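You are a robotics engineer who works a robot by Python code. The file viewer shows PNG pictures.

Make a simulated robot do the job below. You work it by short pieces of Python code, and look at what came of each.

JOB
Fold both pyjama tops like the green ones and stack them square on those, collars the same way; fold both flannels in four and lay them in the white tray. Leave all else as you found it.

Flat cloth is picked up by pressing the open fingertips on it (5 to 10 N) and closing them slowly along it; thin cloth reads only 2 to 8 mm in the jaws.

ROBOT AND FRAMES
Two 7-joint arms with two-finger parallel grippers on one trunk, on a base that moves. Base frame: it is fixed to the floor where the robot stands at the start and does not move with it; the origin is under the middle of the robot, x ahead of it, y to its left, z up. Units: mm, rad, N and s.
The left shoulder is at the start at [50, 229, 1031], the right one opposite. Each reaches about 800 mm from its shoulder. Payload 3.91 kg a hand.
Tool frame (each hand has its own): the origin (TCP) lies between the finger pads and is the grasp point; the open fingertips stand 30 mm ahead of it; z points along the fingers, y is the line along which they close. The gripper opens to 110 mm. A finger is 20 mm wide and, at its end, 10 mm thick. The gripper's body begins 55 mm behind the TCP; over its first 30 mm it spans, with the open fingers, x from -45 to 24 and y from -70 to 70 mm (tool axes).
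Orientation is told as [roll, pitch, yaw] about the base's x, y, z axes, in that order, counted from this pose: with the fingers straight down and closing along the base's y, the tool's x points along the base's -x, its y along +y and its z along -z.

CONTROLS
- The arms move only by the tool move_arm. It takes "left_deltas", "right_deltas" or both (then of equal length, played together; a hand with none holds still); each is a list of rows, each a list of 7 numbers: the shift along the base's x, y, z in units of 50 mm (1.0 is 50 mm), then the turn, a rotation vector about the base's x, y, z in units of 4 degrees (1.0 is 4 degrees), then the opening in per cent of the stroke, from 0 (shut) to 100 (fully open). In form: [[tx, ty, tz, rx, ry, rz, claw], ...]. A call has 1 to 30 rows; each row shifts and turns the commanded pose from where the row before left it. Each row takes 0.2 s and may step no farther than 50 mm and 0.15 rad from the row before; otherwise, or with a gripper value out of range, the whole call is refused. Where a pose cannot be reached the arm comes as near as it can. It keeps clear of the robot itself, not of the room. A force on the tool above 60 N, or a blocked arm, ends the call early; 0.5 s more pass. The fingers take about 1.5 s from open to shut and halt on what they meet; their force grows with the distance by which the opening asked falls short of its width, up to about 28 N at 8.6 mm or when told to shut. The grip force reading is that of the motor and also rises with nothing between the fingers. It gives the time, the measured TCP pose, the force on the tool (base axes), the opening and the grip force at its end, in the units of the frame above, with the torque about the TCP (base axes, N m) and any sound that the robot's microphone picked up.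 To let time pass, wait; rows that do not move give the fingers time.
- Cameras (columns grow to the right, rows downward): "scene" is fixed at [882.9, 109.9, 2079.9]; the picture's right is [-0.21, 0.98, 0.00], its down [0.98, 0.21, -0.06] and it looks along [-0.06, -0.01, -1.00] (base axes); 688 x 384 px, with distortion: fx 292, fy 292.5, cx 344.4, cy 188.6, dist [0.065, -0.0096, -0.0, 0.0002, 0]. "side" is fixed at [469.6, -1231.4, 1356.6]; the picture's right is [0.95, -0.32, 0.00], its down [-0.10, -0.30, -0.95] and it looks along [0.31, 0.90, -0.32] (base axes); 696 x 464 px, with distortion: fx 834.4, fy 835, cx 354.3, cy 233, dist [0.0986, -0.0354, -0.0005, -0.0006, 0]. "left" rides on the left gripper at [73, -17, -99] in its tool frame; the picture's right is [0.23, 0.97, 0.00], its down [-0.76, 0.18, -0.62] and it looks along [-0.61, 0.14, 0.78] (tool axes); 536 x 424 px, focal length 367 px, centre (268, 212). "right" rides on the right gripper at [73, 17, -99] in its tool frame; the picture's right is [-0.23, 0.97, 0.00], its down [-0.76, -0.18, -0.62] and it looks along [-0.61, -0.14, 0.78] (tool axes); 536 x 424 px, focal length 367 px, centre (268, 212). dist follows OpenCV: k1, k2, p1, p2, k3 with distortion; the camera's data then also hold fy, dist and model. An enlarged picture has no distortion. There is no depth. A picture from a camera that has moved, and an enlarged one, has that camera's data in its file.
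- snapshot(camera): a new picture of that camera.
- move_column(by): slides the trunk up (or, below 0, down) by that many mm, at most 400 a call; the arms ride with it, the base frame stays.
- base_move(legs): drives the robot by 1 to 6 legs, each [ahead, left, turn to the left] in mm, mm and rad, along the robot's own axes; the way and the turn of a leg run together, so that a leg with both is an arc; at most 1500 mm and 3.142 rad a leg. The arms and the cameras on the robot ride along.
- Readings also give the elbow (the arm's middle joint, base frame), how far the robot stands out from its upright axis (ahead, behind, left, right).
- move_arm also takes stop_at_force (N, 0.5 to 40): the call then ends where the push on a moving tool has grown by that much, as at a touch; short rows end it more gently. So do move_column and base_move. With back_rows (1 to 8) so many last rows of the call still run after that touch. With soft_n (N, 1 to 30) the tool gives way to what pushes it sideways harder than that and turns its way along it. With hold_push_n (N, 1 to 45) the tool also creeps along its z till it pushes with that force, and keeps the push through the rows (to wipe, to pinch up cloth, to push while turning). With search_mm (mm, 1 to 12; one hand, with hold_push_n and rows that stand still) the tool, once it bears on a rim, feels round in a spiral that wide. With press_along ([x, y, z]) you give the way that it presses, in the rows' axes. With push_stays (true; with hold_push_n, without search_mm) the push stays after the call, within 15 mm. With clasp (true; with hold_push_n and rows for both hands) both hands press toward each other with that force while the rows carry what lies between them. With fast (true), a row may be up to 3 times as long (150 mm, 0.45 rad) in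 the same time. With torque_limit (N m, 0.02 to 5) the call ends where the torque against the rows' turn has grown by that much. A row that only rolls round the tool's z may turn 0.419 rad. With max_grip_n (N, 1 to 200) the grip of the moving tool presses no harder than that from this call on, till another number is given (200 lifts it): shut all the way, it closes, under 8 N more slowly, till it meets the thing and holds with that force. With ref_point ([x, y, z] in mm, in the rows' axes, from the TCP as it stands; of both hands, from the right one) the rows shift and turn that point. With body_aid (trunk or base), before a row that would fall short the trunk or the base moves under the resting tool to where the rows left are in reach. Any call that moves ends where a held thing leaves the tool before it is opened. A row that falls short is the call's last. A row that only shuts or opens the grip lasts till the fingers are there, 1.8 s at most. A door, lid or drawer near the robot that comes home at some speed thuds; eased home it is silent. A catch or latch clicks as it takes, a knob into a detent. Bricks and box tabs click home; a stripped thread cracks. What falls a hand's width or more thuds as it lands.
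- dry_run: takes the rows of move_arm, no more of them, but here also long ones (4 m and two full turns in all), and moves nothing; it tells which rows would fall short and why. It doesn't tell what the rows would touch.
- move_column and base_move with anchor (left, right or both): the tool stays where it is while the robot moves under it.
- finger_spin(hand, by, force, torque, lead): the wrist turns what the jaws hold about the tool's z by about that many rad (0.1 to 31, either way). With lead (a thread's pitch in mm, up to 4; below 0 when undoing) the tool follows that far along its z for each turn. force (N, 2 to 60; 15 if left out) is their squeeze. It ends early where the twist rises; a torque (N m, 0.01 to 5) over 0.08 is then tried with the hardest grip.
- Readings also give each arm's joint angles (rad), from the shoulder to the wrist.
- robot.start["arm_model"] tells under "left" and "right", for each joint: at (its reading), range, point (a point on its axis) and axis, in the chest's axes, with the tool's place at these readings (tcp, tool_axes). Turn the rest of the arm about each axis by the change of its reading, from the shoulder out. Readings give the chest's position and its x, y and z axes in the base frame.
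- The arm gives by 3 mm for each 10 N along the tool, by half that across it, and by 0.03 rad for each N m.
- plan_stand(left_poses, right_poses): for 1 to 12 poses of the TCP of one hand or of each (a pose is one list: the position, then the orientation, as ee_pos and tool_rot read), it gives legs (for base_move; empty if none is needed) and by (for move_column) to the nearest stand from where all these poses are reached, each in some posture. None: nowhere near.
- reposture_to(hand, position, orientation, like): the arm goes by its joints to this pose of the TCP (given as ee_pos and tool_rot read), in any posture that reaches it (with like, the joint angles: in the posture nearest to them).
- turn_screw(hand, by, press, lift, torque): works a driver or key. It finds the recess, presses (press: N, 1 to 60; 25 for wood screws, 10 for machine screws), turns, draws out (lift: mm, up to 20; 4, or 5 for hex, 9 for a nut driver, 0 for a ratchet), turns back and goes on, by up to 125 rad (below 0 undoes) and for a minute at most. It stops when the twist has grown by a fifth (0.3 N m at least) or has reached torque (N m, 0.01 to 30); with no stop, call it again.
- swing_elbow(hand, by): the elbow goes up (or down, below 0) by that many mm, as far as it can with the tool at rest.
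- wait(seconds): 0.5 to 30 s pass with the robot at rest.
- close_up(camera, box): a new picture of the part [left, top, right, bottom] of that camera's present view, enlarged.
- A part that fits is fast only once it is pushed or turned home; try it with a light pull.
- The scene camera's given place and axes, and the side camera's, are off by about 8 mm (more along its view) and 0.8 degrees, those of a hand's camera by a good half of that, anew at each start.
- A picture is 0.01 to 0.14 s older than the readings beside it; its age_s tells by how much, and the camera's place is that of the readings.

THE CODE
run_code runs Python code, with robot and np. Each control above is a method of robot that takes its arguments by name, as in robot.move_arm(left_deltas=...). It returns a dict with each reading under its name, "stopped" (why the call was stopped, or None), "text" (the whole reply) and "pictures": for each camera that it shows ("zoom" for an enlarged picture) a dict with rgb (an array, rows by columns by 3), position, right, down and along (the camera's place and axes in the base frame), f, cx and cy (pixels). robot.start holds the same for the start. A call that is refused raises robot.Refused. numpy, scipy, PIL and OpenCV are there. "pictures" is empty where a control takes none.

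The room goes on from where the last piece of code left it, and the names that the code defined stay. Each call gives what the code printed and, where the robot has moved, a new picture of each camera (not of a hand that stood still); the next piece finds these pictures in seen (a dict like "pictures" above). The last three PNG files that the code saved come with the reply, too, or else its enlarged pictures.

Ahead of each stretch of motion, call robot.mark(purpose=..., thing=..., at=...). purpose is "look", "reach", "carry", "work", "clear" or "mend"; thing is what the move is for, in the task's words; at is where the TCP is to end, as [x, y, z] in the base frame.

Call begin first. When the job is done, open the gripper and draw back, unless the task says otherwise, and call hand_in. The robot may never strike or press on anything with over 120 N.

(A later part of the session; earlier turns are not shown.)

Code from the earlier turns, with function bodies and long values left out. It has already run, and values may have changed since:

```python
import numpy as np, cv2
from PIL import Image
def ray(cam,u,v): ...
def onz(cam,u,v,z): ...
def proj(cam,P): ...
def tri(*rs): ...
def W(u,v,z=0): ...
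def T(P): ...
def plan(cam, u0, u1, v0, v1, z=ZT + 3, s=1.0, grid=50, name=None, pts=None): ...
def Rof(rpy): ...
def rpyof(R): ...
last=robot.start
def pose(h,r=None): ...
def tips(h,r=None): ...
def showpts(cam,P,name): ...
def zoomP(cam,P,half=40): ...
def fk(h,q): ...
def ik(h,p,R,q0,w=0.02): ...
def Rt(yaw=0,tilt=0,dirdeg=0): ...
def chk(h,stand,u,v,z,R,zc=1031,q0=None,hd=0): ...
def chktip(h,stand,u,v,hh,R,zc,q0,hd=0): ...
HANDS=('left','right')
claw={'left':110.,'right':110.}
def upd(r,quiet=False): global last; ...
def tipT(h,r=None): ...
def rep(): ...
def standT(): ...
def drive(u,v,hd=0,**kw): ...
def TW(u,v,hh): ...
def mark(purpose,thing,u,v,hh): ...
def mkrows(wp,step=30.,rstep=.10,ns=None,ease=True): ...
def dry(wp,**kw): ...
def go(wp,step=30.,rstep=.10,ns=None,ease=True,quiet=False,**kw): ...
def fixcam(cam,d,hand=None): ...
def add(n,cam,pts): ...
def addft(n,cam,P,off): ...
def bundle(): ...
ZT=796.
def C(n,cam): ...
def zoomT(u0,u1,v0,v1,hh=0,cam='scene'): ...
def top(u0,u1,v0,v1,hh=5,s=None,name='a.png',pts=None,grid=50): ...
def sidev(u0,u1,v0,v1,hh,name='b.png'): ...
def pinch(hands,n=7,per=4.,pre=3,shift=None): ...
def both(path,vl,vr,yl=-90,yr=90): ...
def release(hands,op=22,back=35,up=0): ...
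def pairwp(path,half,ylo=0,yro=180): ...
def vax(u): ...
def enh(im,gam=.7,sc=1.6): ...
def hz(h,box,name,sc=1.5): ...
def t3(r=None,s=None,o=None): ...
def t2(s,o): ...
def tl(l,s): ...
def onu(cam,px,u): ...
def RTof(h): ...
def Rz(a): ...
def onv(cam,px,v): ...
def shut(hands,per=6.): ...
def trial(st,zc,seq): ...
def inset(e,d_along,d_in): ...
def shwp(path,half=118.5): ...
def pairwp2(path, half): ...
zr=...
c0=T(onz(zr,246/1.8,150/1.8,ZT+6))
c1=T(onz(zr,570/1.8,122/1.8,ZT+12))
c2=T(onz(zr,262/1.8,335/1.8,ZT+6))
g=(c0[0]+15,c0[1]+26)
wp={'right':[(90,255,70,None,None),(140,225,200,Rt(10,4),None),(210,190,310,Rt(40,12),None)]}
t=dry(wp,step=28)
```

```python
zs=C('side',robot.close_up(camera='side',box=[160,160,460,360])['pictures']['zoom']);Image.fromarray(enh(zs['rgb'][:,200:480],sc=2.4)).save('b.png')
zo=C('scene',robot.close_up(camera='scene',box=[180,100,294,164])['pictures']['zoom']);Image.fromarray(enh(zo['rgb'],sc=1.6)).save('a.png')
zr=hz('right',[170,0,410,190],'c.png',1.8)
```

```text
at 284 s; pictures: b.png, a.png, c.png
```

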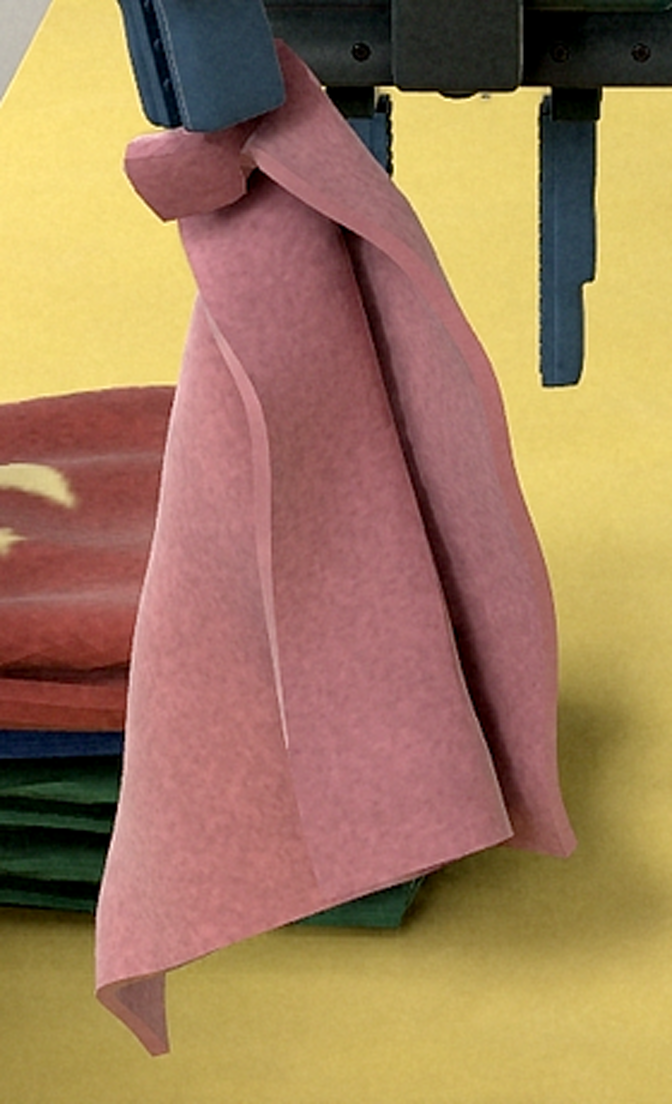

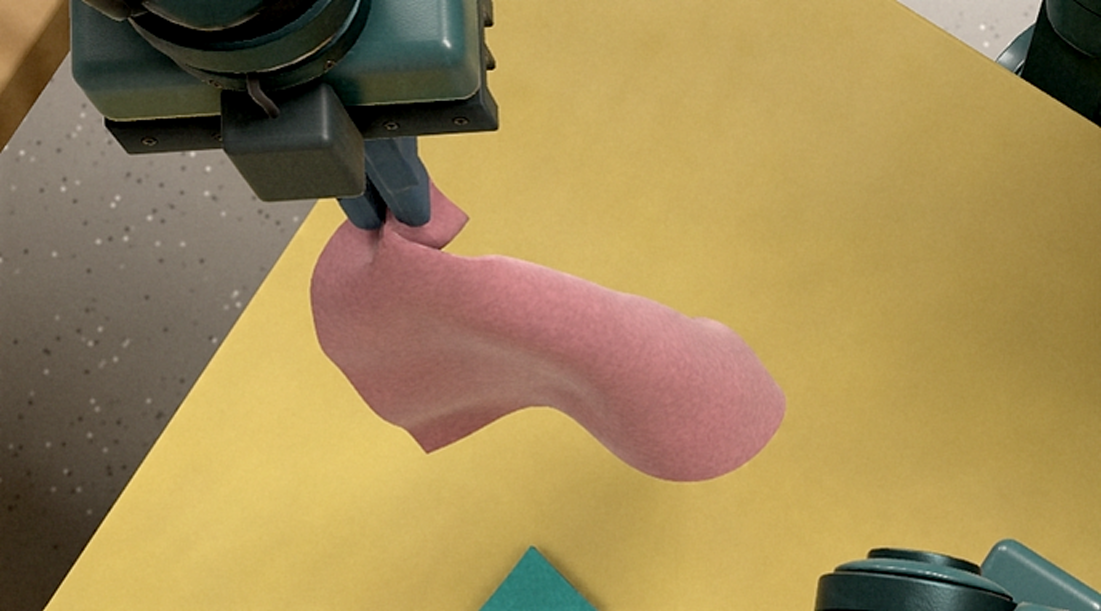

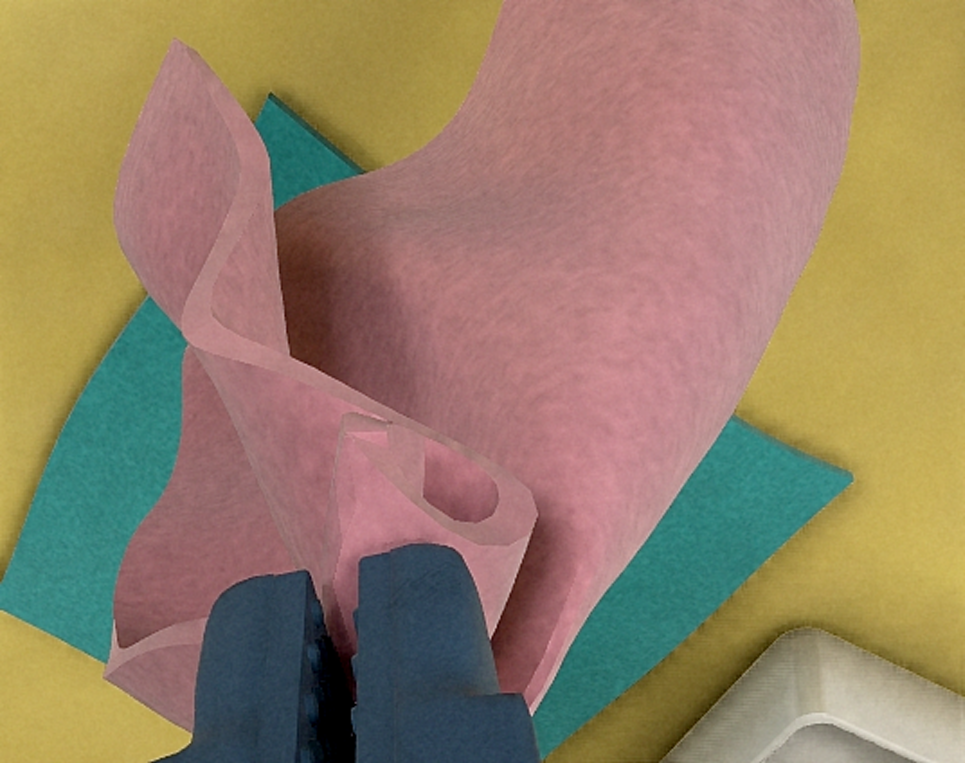

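```python
def t3b(s=None,o=None,r=None):
    rs=[]
    if s: rs.append(ray(zs,s[0]/2.4+200,s[1]/2.4))
    if o: rs.append(ray(zo,o[0]/1.6,o[1]/1.6))
    if r: rs.append(ray(zr,r[0]/1.8,r[1]/1.8))
    p,e=tri(*rs);return T(p)-[0,0,ZT],np.round(e,1)
p2,e=t3b((572,852),(428,452));print('P2',p2,e)
print('P1',*t3b((315,885),None,(176,40)))
def onh(cam,px,hh): return T(onz(cam,*px,ZT+hh))-[0,0,ZT]
for px in ((470,430),(540,405)): print([onh(zo,(px[0]/1.6,px[1]/1.6),p2[2]+d) for d in (0,-15,-30)])
print('edge up',*t3b((557,650),(385,418)))
print(tipT('right'))
```

```text
P2 [283.65 175.2  153.94] [0.4 0.4]
P1 [232.42 148.12 158.81] [1.5 1.5]
[array([267.55, 184.41, 153.94]), array([268.03, 177.65, 138.94]), array([268.52, 170.9 , 123.94])]
[array([244.01, 202.41, 153.94]), array([244.18, 195.9 , 138.94]), array([244.35, 189.39, 123.94])]
edge up [279.92 174.91 199.87] [0.1 0.1]
[209.74 189.83 307.85]
at 284 s; pictures: none, as the robot has not moved
```

```python
mark('mend','pink flannel',206,208,192)
Rr0=RTof('right')
wp={'right':[(212,170,322,Rz(54)@Rr0,None),(215,150,335,Rz(108)@Rr0,None)],'left':[(225,370,195,Rt(-90,30,-90),36),(206,270,212,Rt(-90,58,-90),34)]}
t=dry(wp,step=30,rstep=.12)
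if 'every row is in reach' in t:
    go(wp,step=30,rstep=.12)
    upd(robot.wait(seconds=1.5),True)
    zs=C('side',robot.close_up(camera='side',box=[140,140,440,340])['pictures']['zoom']);Image.fromarray(enh(zs['rgb'],sc=1.5)).save('b.png')
    zo=C('scene',robot.close_up(camera='scene',box=[180,90,294,154])['pictures']['zoom']);Image.fromarray(enh(zo['rgb'],sc=1.6)).save('a.png')
    zl=hz('left',[120,0,420,237],'c.png',1.8)
```

```text
17 rows: every row is in reach
t 288.0 stopped: None | base [-201.07  303.75    0.38]
  left tip [207.1 270.2 211.8] z [ 0.   -0.85 -0.53] y [1. 0. 0.] w 35.5 g 0.0 F [0.3 0.  0.7] q [ 1.09  0.66 -1.04  1.98  1.71 -0.98 -0.47]
  right tip [214.6 149.3 335.3] z [-0.07  0.2  -0.98] y [-0.53 -0.84 -0.13] w 3.4 g 27.3 F [ 0.3 -0.3 -0.1] q [ 1.88  0.74 -1.32  1.7   2.05 -1.84 -1.47]
  > left joints allow a turn about the tool's z of: [2.443, -3.491]
  > right joints allow a turn about the tool's z of: [4.887, -1.571]
at 290 s; pictures: scene, right, left, side, b.png, a.png, c.png
```

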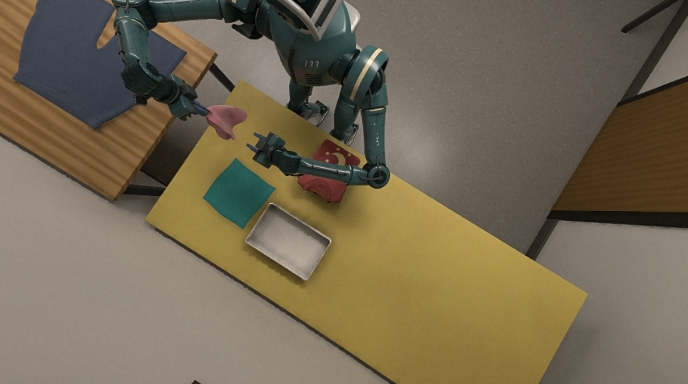

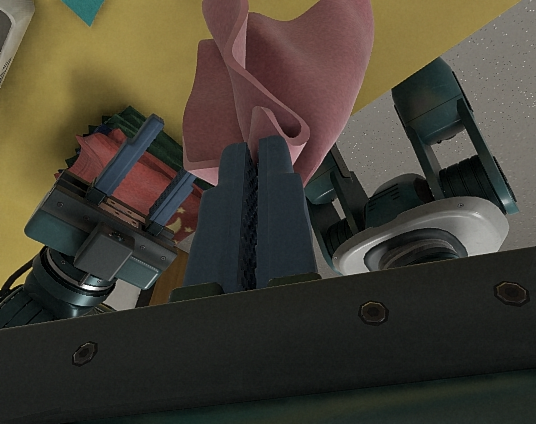

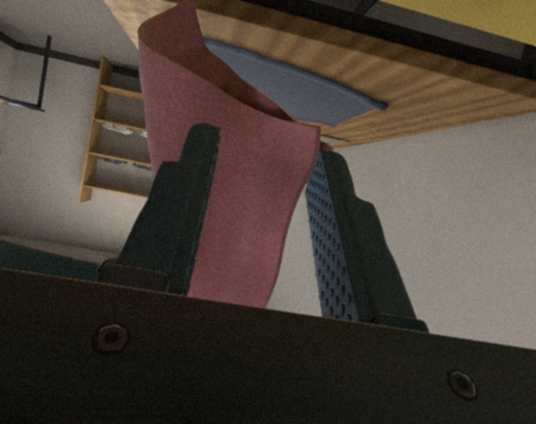

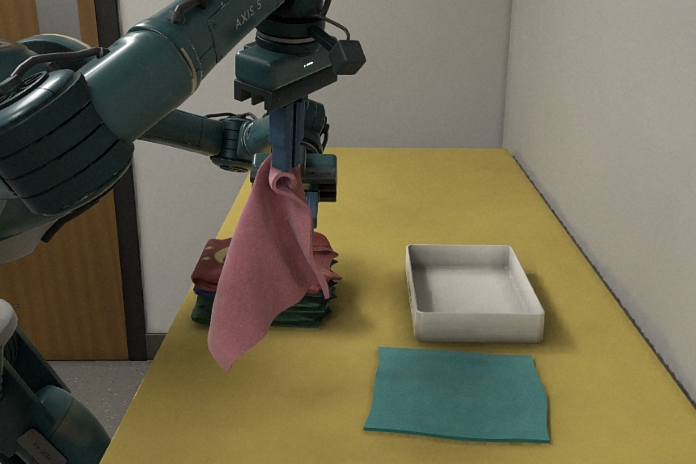

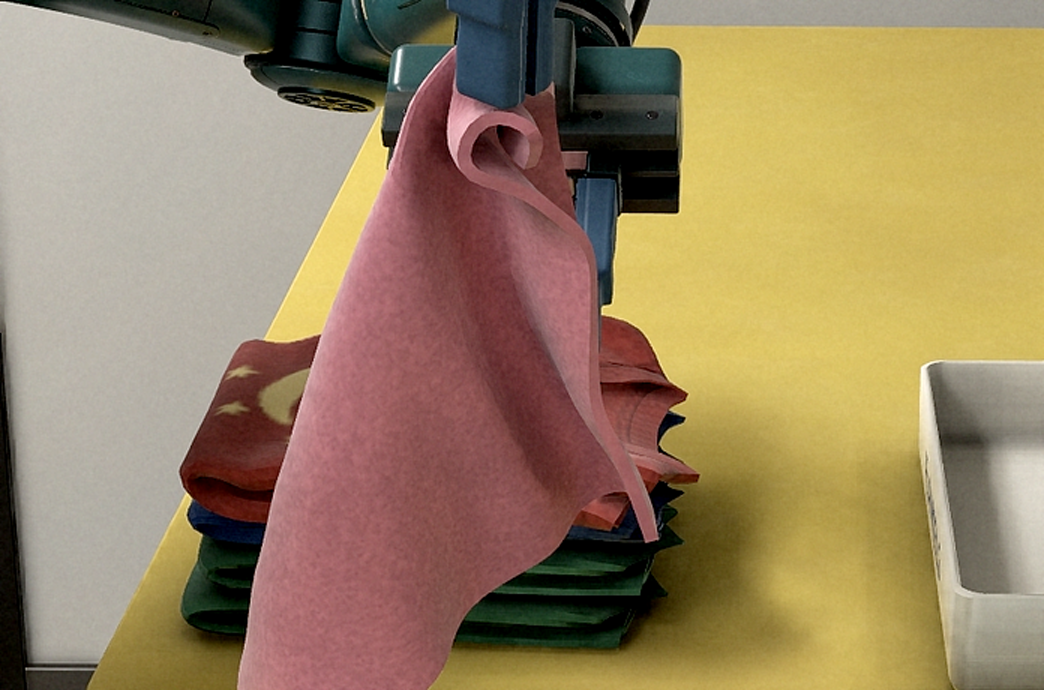

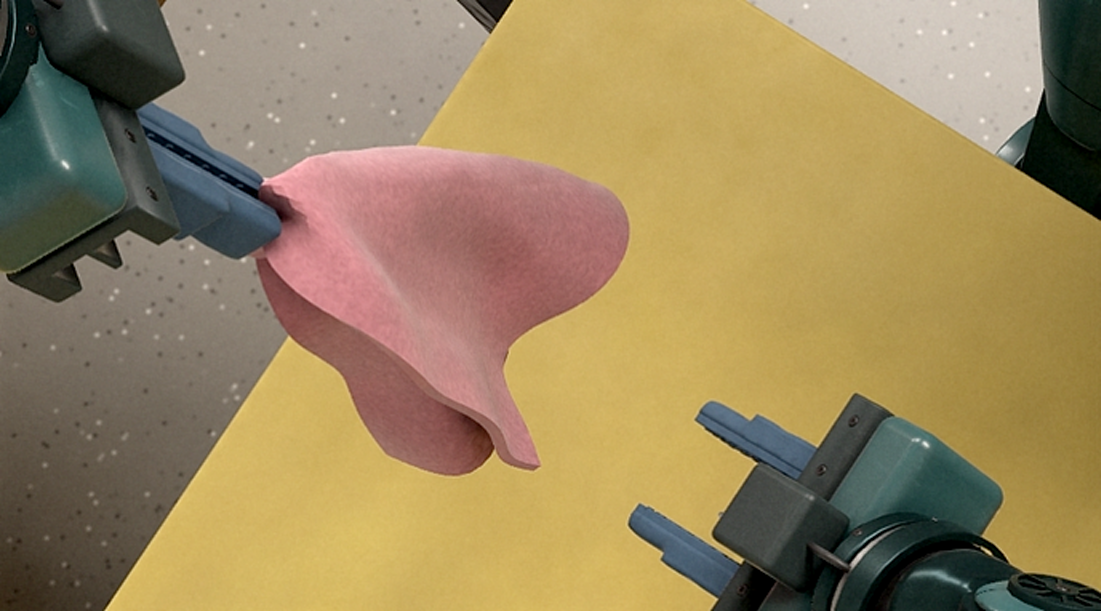

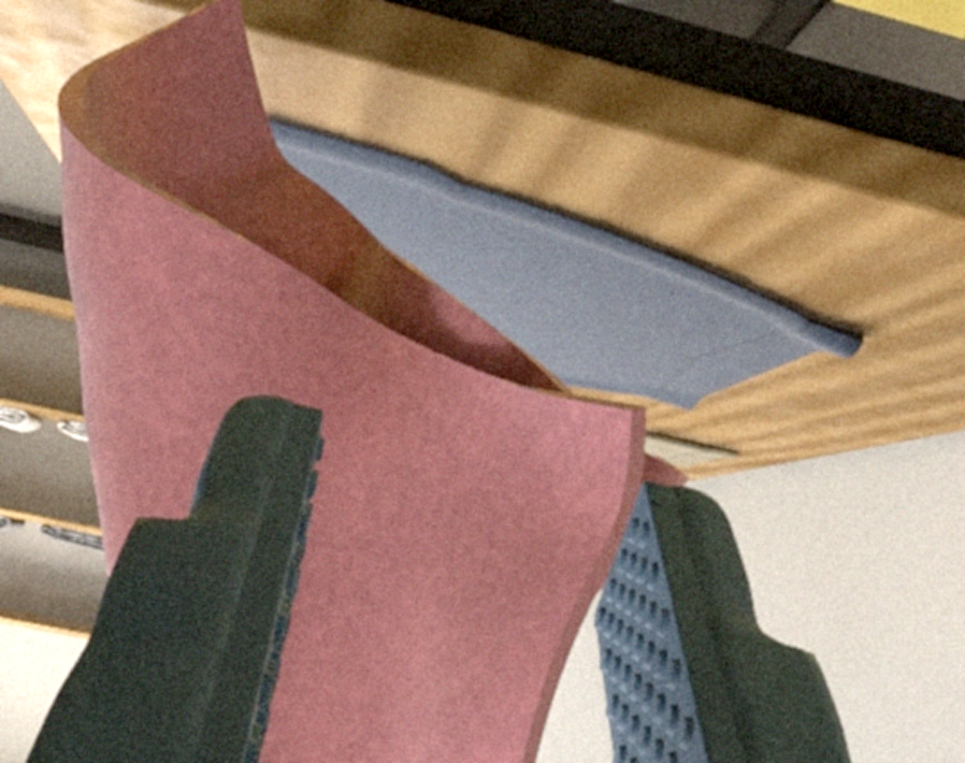

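```python
p,e=tri(ray(zl,636/1.8,408/1.8),ray(zo,538/1.6,466/1.6));p2=T(p)-[0,0,ZT];print(p2,e)
p,e=tri(ray(zl,440/1.8,355/1.8),ray(zo,505/1.6,365/1.6));print(T(p)-[0,0,ZT],e)
Rg=Rt(-112,58,-112);zz=Rg[:,2];up=-Rg[:,0]
g=p2+np.array([-2,0,0])+zz*20+np.array([0,0,24]);print(g)
wp={'left':[(*(g-zz*35),Rg,34),(*g,Rg,34)]}
t=dry(wp,step=12)
if 'every row is in reach' in t and abs(p2[0]-220)<25 and abs(p2[2]-183)<15:
    go(wp,step=12,quiet=True)
    s=robot.snapshot(camera='left')['pictures']['left'];Image.fromarray(enh(s['rgb'][0:280,120:420],sc=3)).save('c.png')
    zo=C('scene',robot.close_up(camera='scene',box=[180,90,294,154])['pictures']['zoom']);Image.fromarray(enh(zo['rgb'],sc=1.4)).save('a.png')
    rep()
```

```text
[236.61 208.41 183.  ] [np.float64(3.6357901501445022), np.float64(3.6357901501445284)]
[207.08 170.25 174.82] [np.float64(0.46241179511251107), np.float64(0.4624117951123718)]
[228.25 192.68 196.4 ]
9 rows: every row is in reach
t 294.9 stopped: None | base [-201.07  303.75    0.38]
  left tip [228.2 192.6 196.7] z [-0.32 -0.79 -0.53] y [ 0.93 -0.37 -0.  ] w 35.5 g 0.0 F [0.7 0.4 0.4] q [ 1.15  0.27 -1.06  1.46  1.92 -1.26 -0.96]
  right tip [214.6 149.4 335.3] z [-0.07  0.2  -0.98] y [-0.53 -0.84 -0.13] w 3.4 g 28.1 F [ 0.5 -0.1 -0.1] q [ 1.88  0.74 -1.32  1.7   2.05 -1.84 -1.47]
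  > left joints allow a turn about the tool's z of: [2.094, -4.363]
at 295 s; pictures: scene, left, side, c.png, a.png
```

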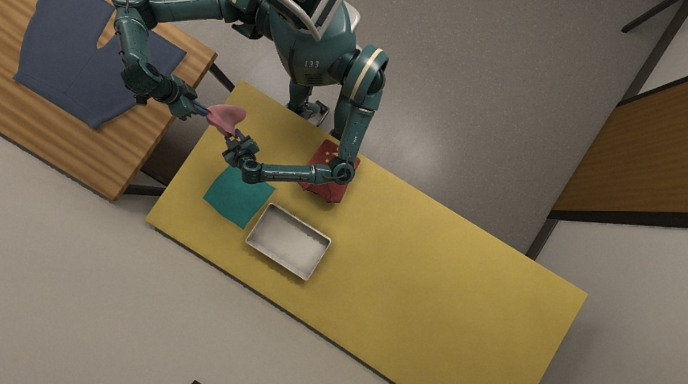

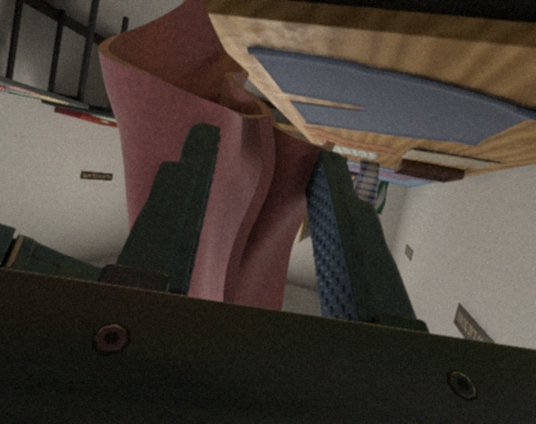

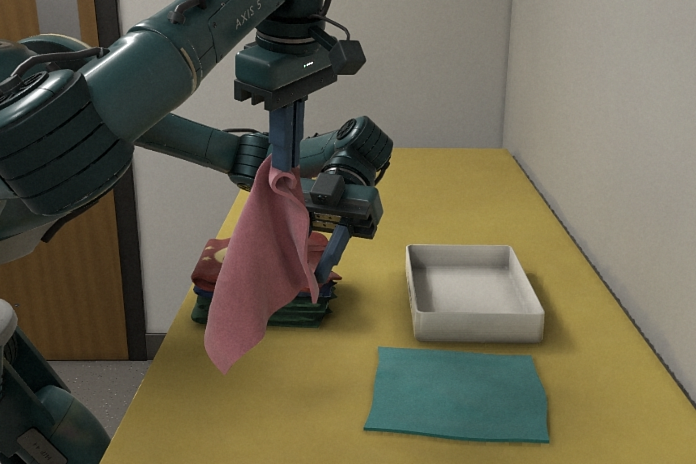

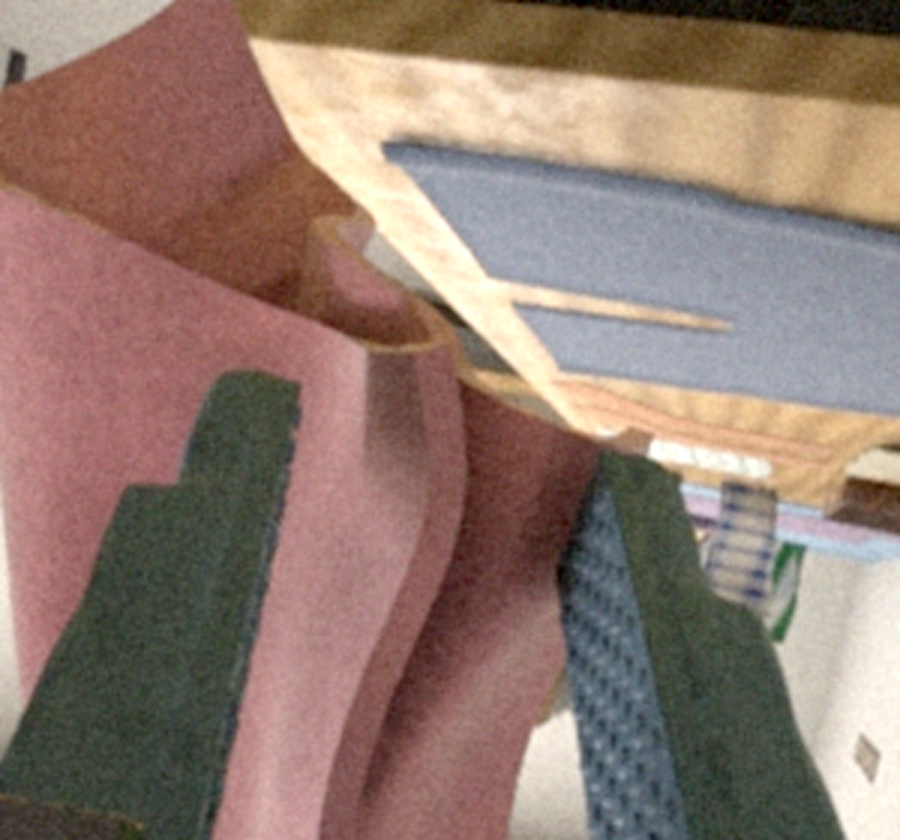

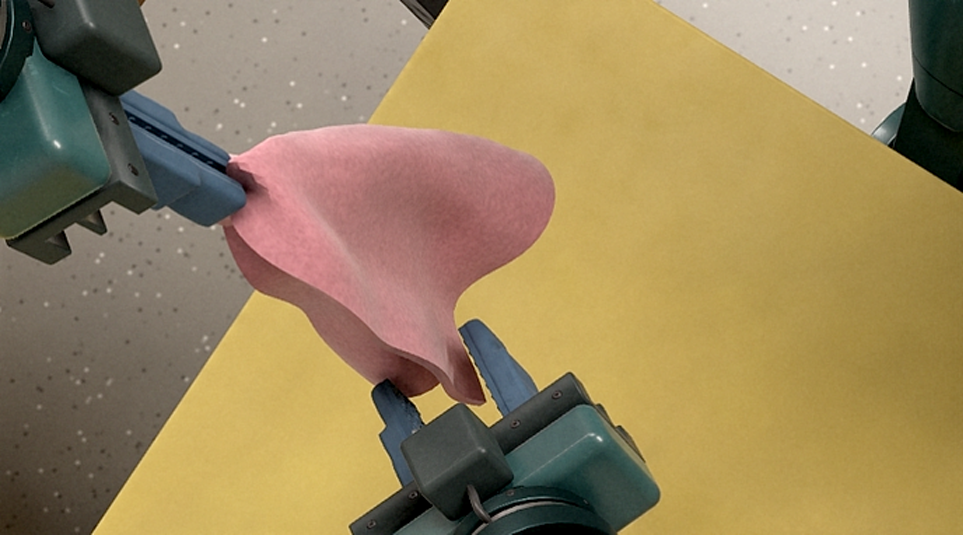

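```python
shut(['left'])
mark('mend','pink flannel',285,245,225)
wp={'right':[(235,150,300,Rt(125,10,60),None),(265,158,250,Rt(105,10,20),None),(285,162,225,Rt(92,10,0),None)],
    'left':[(245,262,205,Rt(-104,42,-104),None),(268,312,220,Rt(-95,20,-70),None),(285,326,225,Rt(-90,10,0),None)]}
t=dry(wp,step=24,rstep=.11)
if 'every row is in reach' in t and last['left_gripper_width']>1.2:
    go(wp,step=24,rstep=.11)
    upd(robot.wait(seconds=.6),True)
    zs=sidev(180,400,130,360,260,name='b.png')
    zo=zoomT(180,400,100,380,hh=230);Image.fromarray(enh(zo['rgb'],sc=1.4)).save('a.png')
```

```text
t 298.5 stopped: None | base [-201.07  303.75    0.38]
  left tip [228.  192.8 196.7] z [-0.32 -0.79 -0.53] y [ 0.93 -0.37 -0.  ] w 4.4 g 28.3 F [0.4 0.1 0.5] q [ 1.15  0.27 -1.06  1.46  1.92 -1.26 -0.96]
  right tip [214.6 149.4 335.3] z [-0.07  0.2  -0.98] y [-0.53 -0.84 -0.13] w 3.4 g 28.3 F [ 0.4 -0.1 -0.1] q [ 1.88  0.74 -1.32  1.7   2.05 -1.84 -1.47]
  > left joints allow a turn about the tool's z of: [2.094, -4.363]
13 rows: every row is in reach
t 301.6 stopped: None | base [-201.07  303.75    0.38]
  left tip [285.  326.6 225.6] z [ 0.18  0.   -0.98] y [0.98 0.   0.18] w 2.9 g 27.8 F [-0.2  0.2 -0.1] q [ 1.68  0.29 -1.4   1.57  1.5  -1.72 -0.31]
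  right tip [284.9 162.5 224.8] z [ 0.18  0.   -0.98] y [-0.98 -0.03 -0.18] w 3.4 g 28.2 F [-0.2  0.3  0.4] q [ 1.8   0.66 -1.56  1.77  1.62 -1.6  -0.48]
  > left joints allow a turn about the tool's z of: [2.618, -3.316]
  > right joints allow a turn about the tool's z of: [3.491, -2.443]
at 302 s; pictures: scene, right, left, side, b.png, a.png
```

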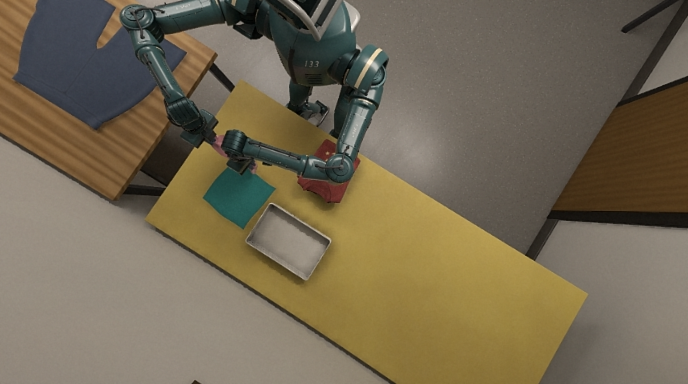

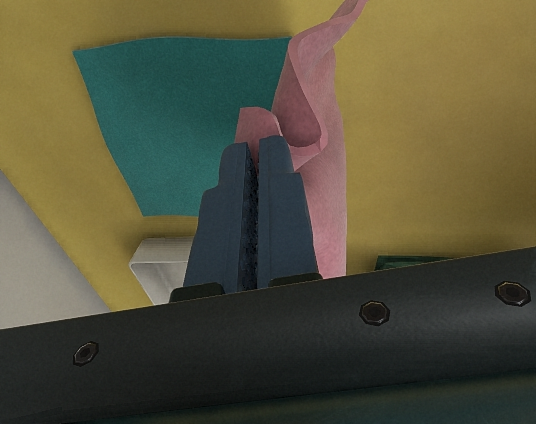

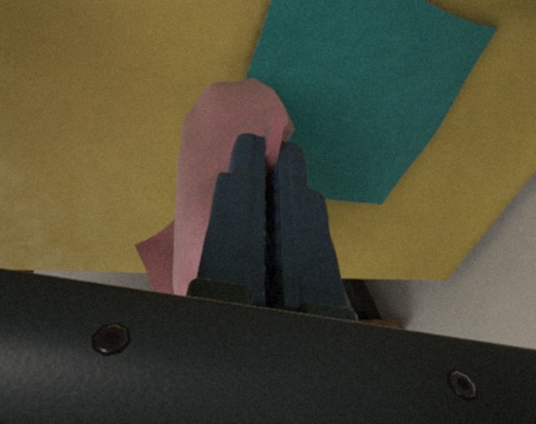

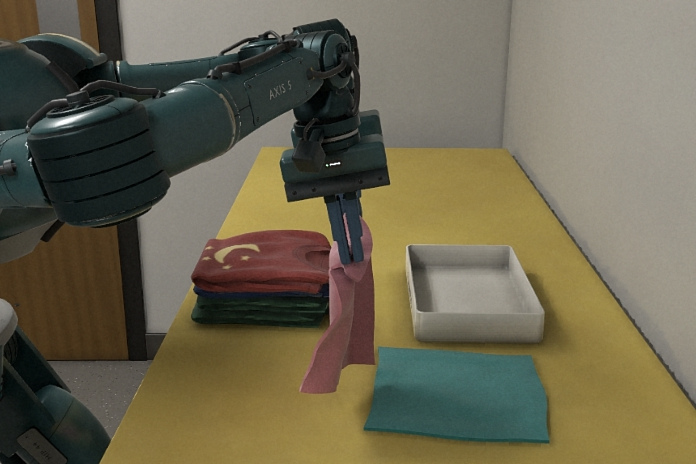

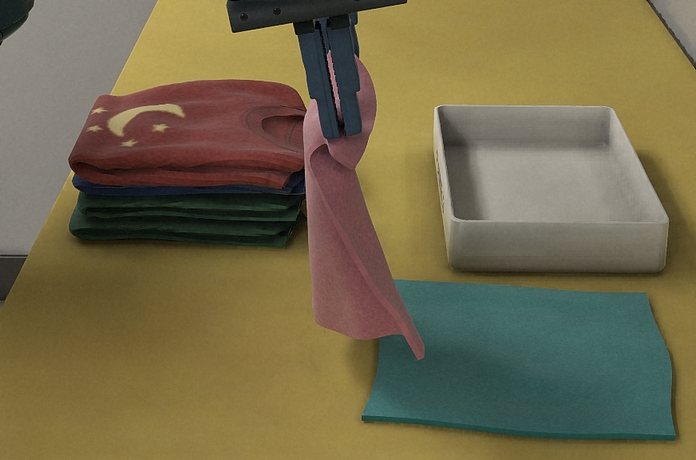

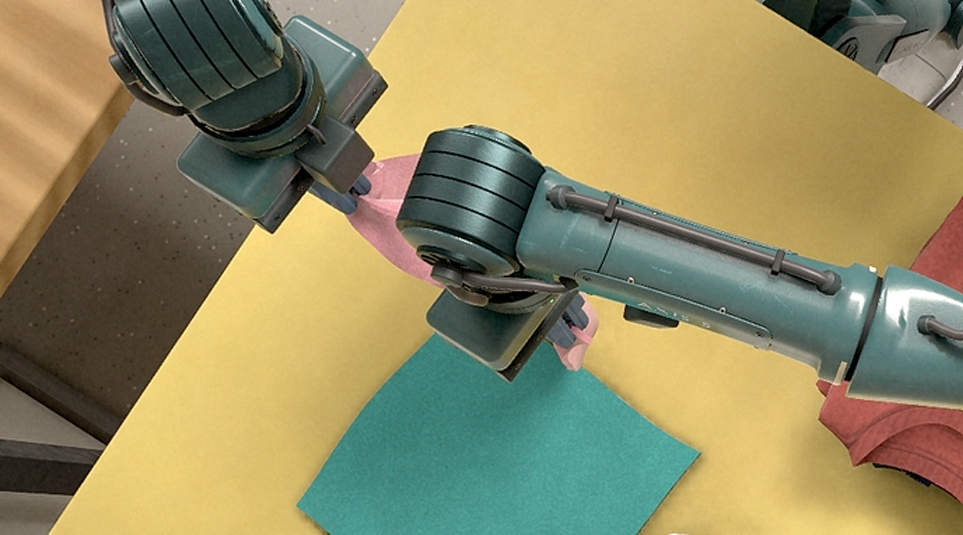

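```python
upd(robot.wait(seconds=1.0),True)
zs=sidev(180,400,130,360,260,name='c.png')
mark('mend','pink flannel',75,245,18)
wp=both([(268,200,12),(175,112,16),(105,45,18),(72,18,18)],329,160)
t=dry(wp,step=20)
if 'every row is in reach' in t:
    go(wp,step=20)
    top(0,330,90,410,hh=5,name='a.png',grid=25)
    sidev(40,300,130,360,80);
```

```text
16 rows: right hand would fall short: row 14, 15, 16 (row 14: joint 4 at its end (1 is at the shoulder); short by 11.0 mm and 0.0 rad; the last pose is in reach with the trunk moved by 50.0 mm; with body_aid the robot looks for a place from which the rows are in reach)
at 307 s; pictures: scene, side, c.png
```

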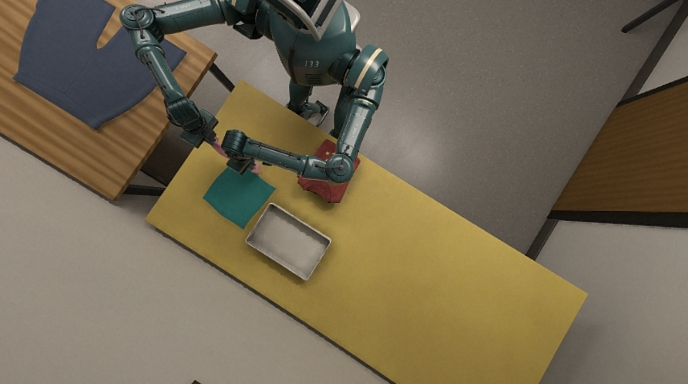

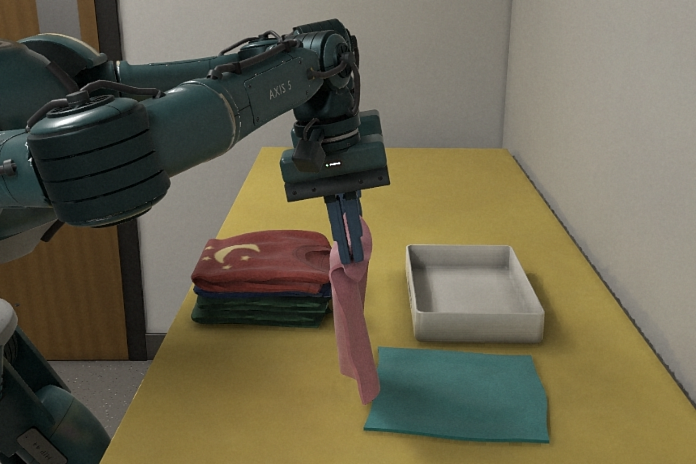

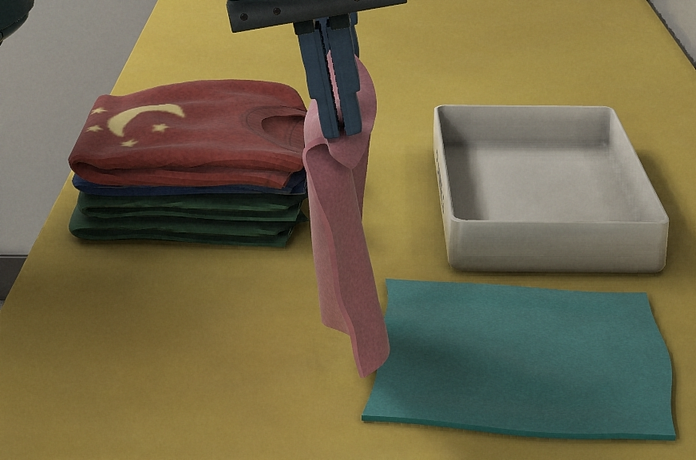

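```python
wp=both([(270,188,9),(182,104,6),(108,40,3),(70,18,2)],329,160)
t=dry(wp,step=20)
if 'every row is in reach' in t:
    go(wp,step=20)
    top(0,330,90,410,hh=5,name='a.png',grid=25)
    sidev(40,300,130,360,80);
```

```text
17 rows: every row is in reach
t 310.6 stopped: None | base [-200.98  303.79    0.38]
  left tip [ 70.3 329.1  18. ] z [ 0.03  0.   -1.  ] y [ 1.   -0.    0.03] w 2.9 g 27.8 F [0.3 0.2 0.8] q [ 1.26  0.35 -1.7   2.19  1.16 -1.56  0.28]
  right tip [ 70.2 160.2  17.9] z [ 0.03 -0.01 -1.  ] y [-1.    0.   -0.03] w 3.2 g 28.1 F [0.4 0.3 0.8] q [ 1.41  0.79 -1.89  2.41  1.14 -1.39  0.13]
  > left joints allow a turn about the tool's z of: [3.491, -2.967]
  > right joints allow a turn about the tool's z of: [3.142, -3.316]
at 311 s; pictures: scene, right, left, side, a.png, b.png
```

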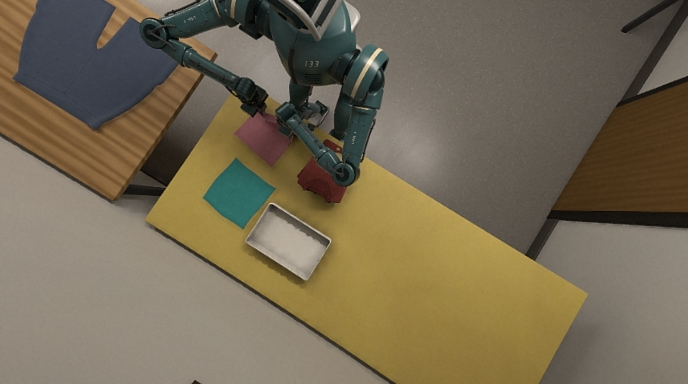

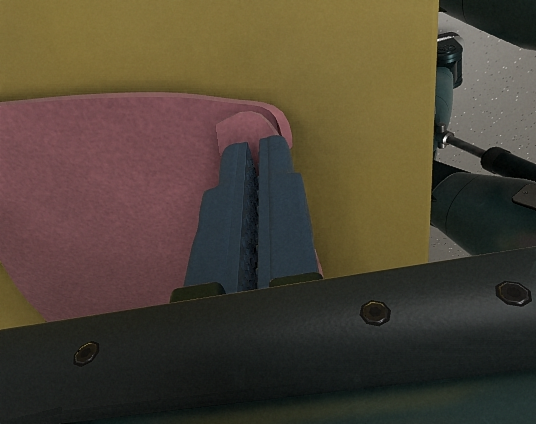

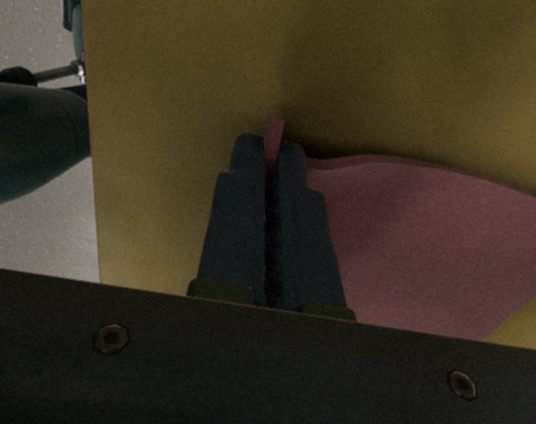

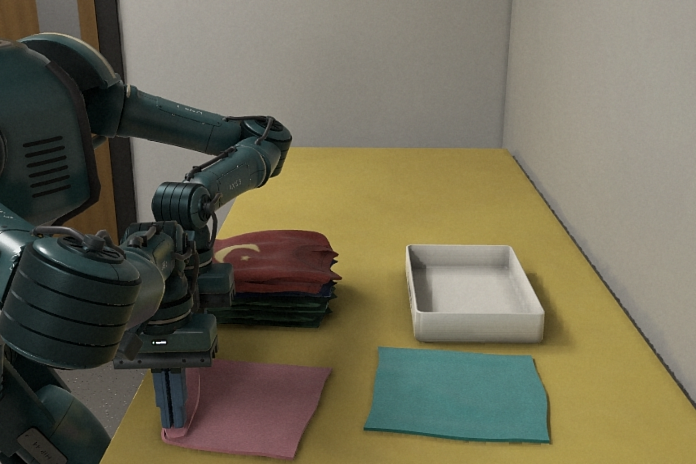

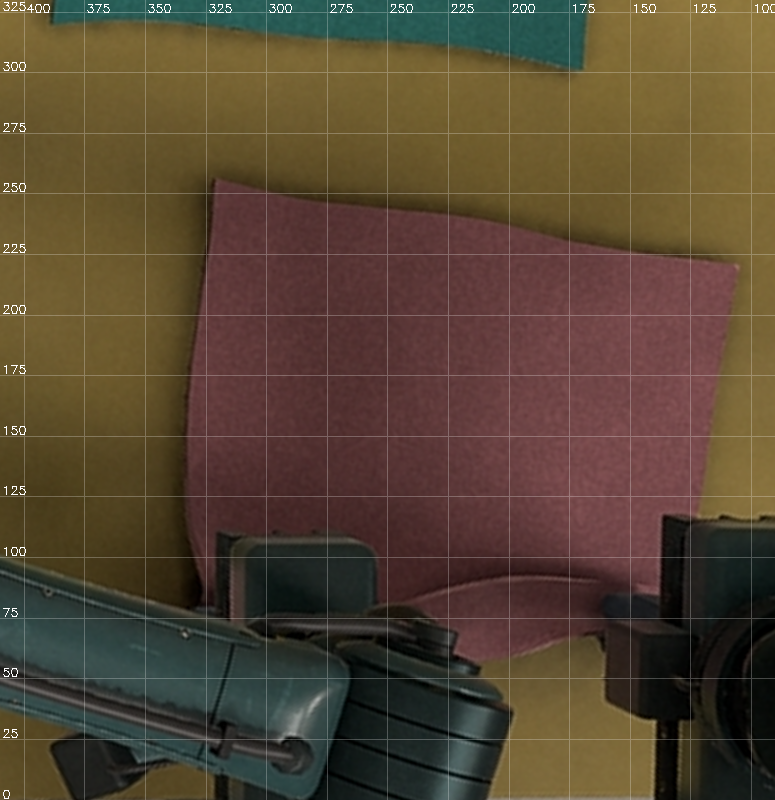

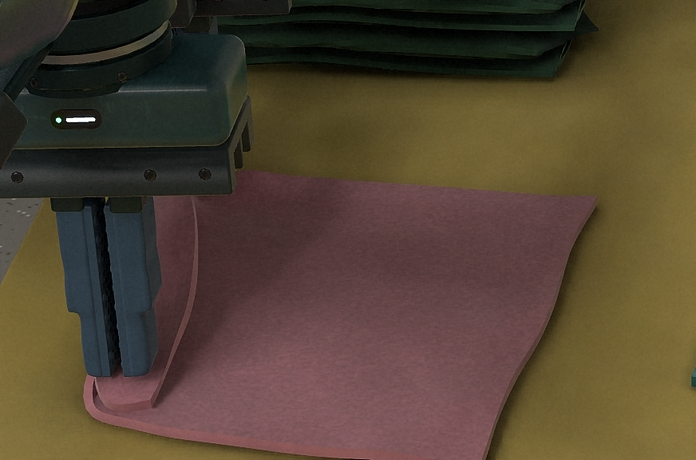

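```python
mark('clear','pink flannel',140,230,100)
r=robot.move_arm(left_deltas=[[0,0,.1,0,0,0,26/1.1]],right_deltas=[[0,0,.1,0,0,0,26/1.1]]);claw['left']=claw['right']=26.;upd(r,True)
wp={'left':[(70,335,60,Rt(-90),36),(140,400,125,Rt(-85),60)],'right':[(72,152,60,Rt(90),36),(125,85,90,Rt(95),60)]}
t=dry(wp,step=28)
if 'every row is in reach' in t:
    go(wp,step=28)
    zt=top(-20,310,70,390,hh=5,name='a.png',grid=25)
    zs=sidev(20,280,110,360,40);
```

```text
7 rows: every row is in reach
t 313.5 stopped: None | base [-201.07  303.75    0.38]
  left tip [140.1 400.  125.5] z [-0. -0. -1.] y [ 1.    0.08 -0.  ] w 60.0 g 0.0 F [0.3 0.2 0.4] q [ 1.46  0.63 -1.45  2.16  1.53 -1.66  0.03]
  right tip [125.2  85.1  90.8] z [ 0.  0. -1.] y [-1.   -0.08 -0.  ] w 60.4 g 0.1 F [-0.1 -0.1  0.3] q [ 1.6   1.09 -1.73  2.33  1.48 -1.46 -0.4 ]
  > left joints allow a turn about the tool's z of: [2.967, -2.967]
  > right joints allow a turn about the tool's z of: [3.316, -2.618]
at 313 s; pictures: scene, right, left, side, a.png, b.png
```

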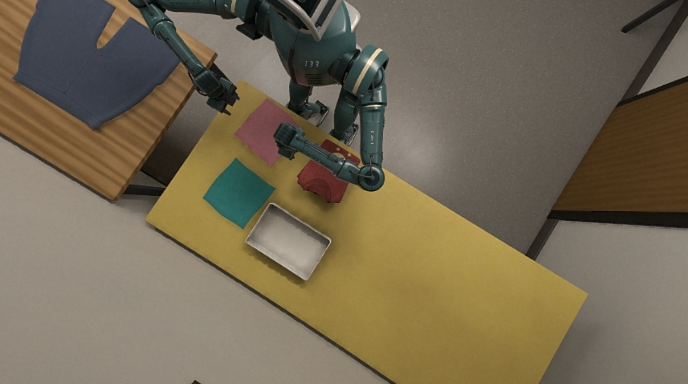

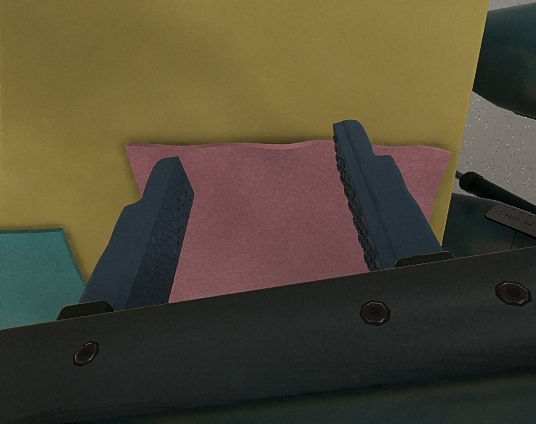

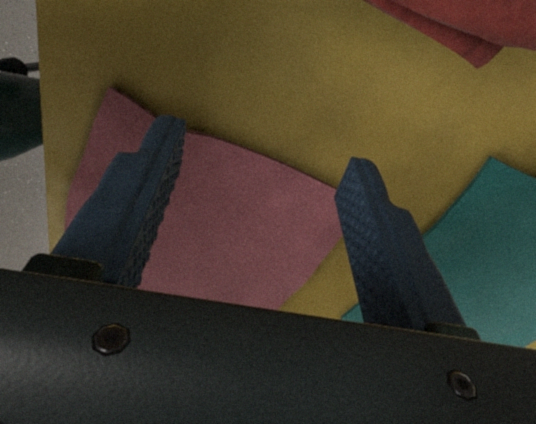

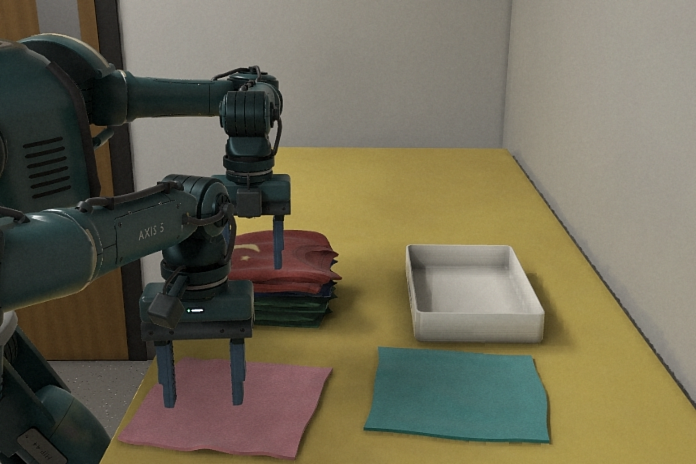

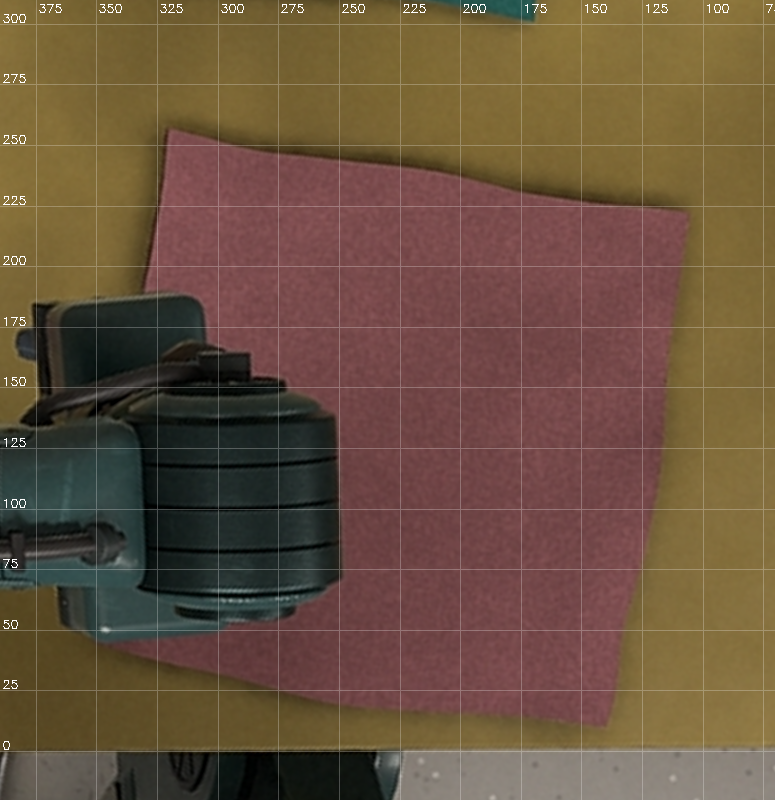

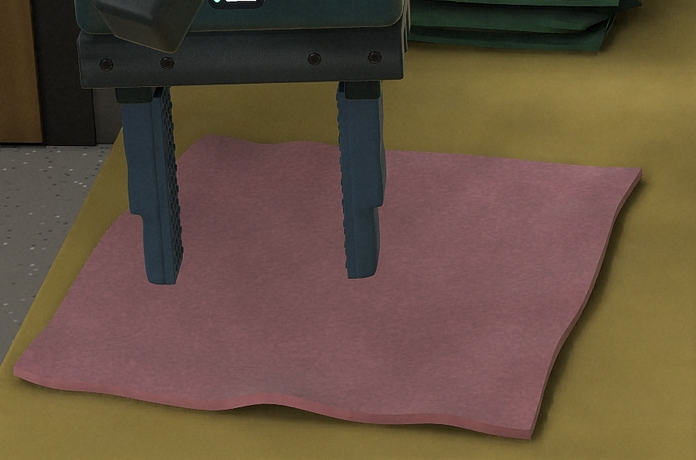

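```python
cr=C('right',seen['right']);cl=C('left',seen['left'])
print([T(onz(cr,*p,ZT+5)) for p in ((126,146),(451,153))],[T(onz(cl,*p,ZT+7)) for p in ((109,87),)])
mark('reach','pink flannel',133,230,0)
wp={'left':[(147,335,70,Rt(-96),66),(148,319,22,Rt(-99),66),(148,319,8,Rt(-99),66)],'right':[(121,128,60,Rt(85),66),(119,141,22,Rt(81),66),(119,141,8,Rt(81),66)]}
t=dry(wp,step=28)
if 'every row is in reach' in t:
    go(wp,step=28,quiet=True)
    pinch(HANDS,n=9,per=5.5,pre=2)
    sidev(20,260,120,340,80);
```

```text
[array([222.51, 116.04, 801.  ]), array([  5.51, 152.72, 801.  ])] [array([ 46.1 , 356.35, 803.  ])]
7 rows: every row is in reach
t 325.2 stopped: None | base [-201.07  303.75    0.38]
  left tip [148.  318.1   6.8] z [ 0.01 -0.01 -1.  ] y [ 0.99 -0.15  0.01] w 7.0 g 8.9 F [ 0.2 -2.3  8.9] q [ 1.28  0.34 -1.66  1.91  1.25 -1.48 -0.15]
  right tip [118.8 142.4   6.1] z [ 0.01  0.01 -1.  ] y [-0.99  0.15 -0.  ] w 10.3 g 26.8 F [-0.3  2.3  9. ] q [ 1.41  0.85 -1.85  2.25  1.23 -1.32  0.04]
  > left joints allow a turn about the tool's z of: [2.793, -3.491]
  > right joints allow a turn about the tool's z of: [3.142, -3.142]
at 325 s; pictures: scene, right, left, side, b.png
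```

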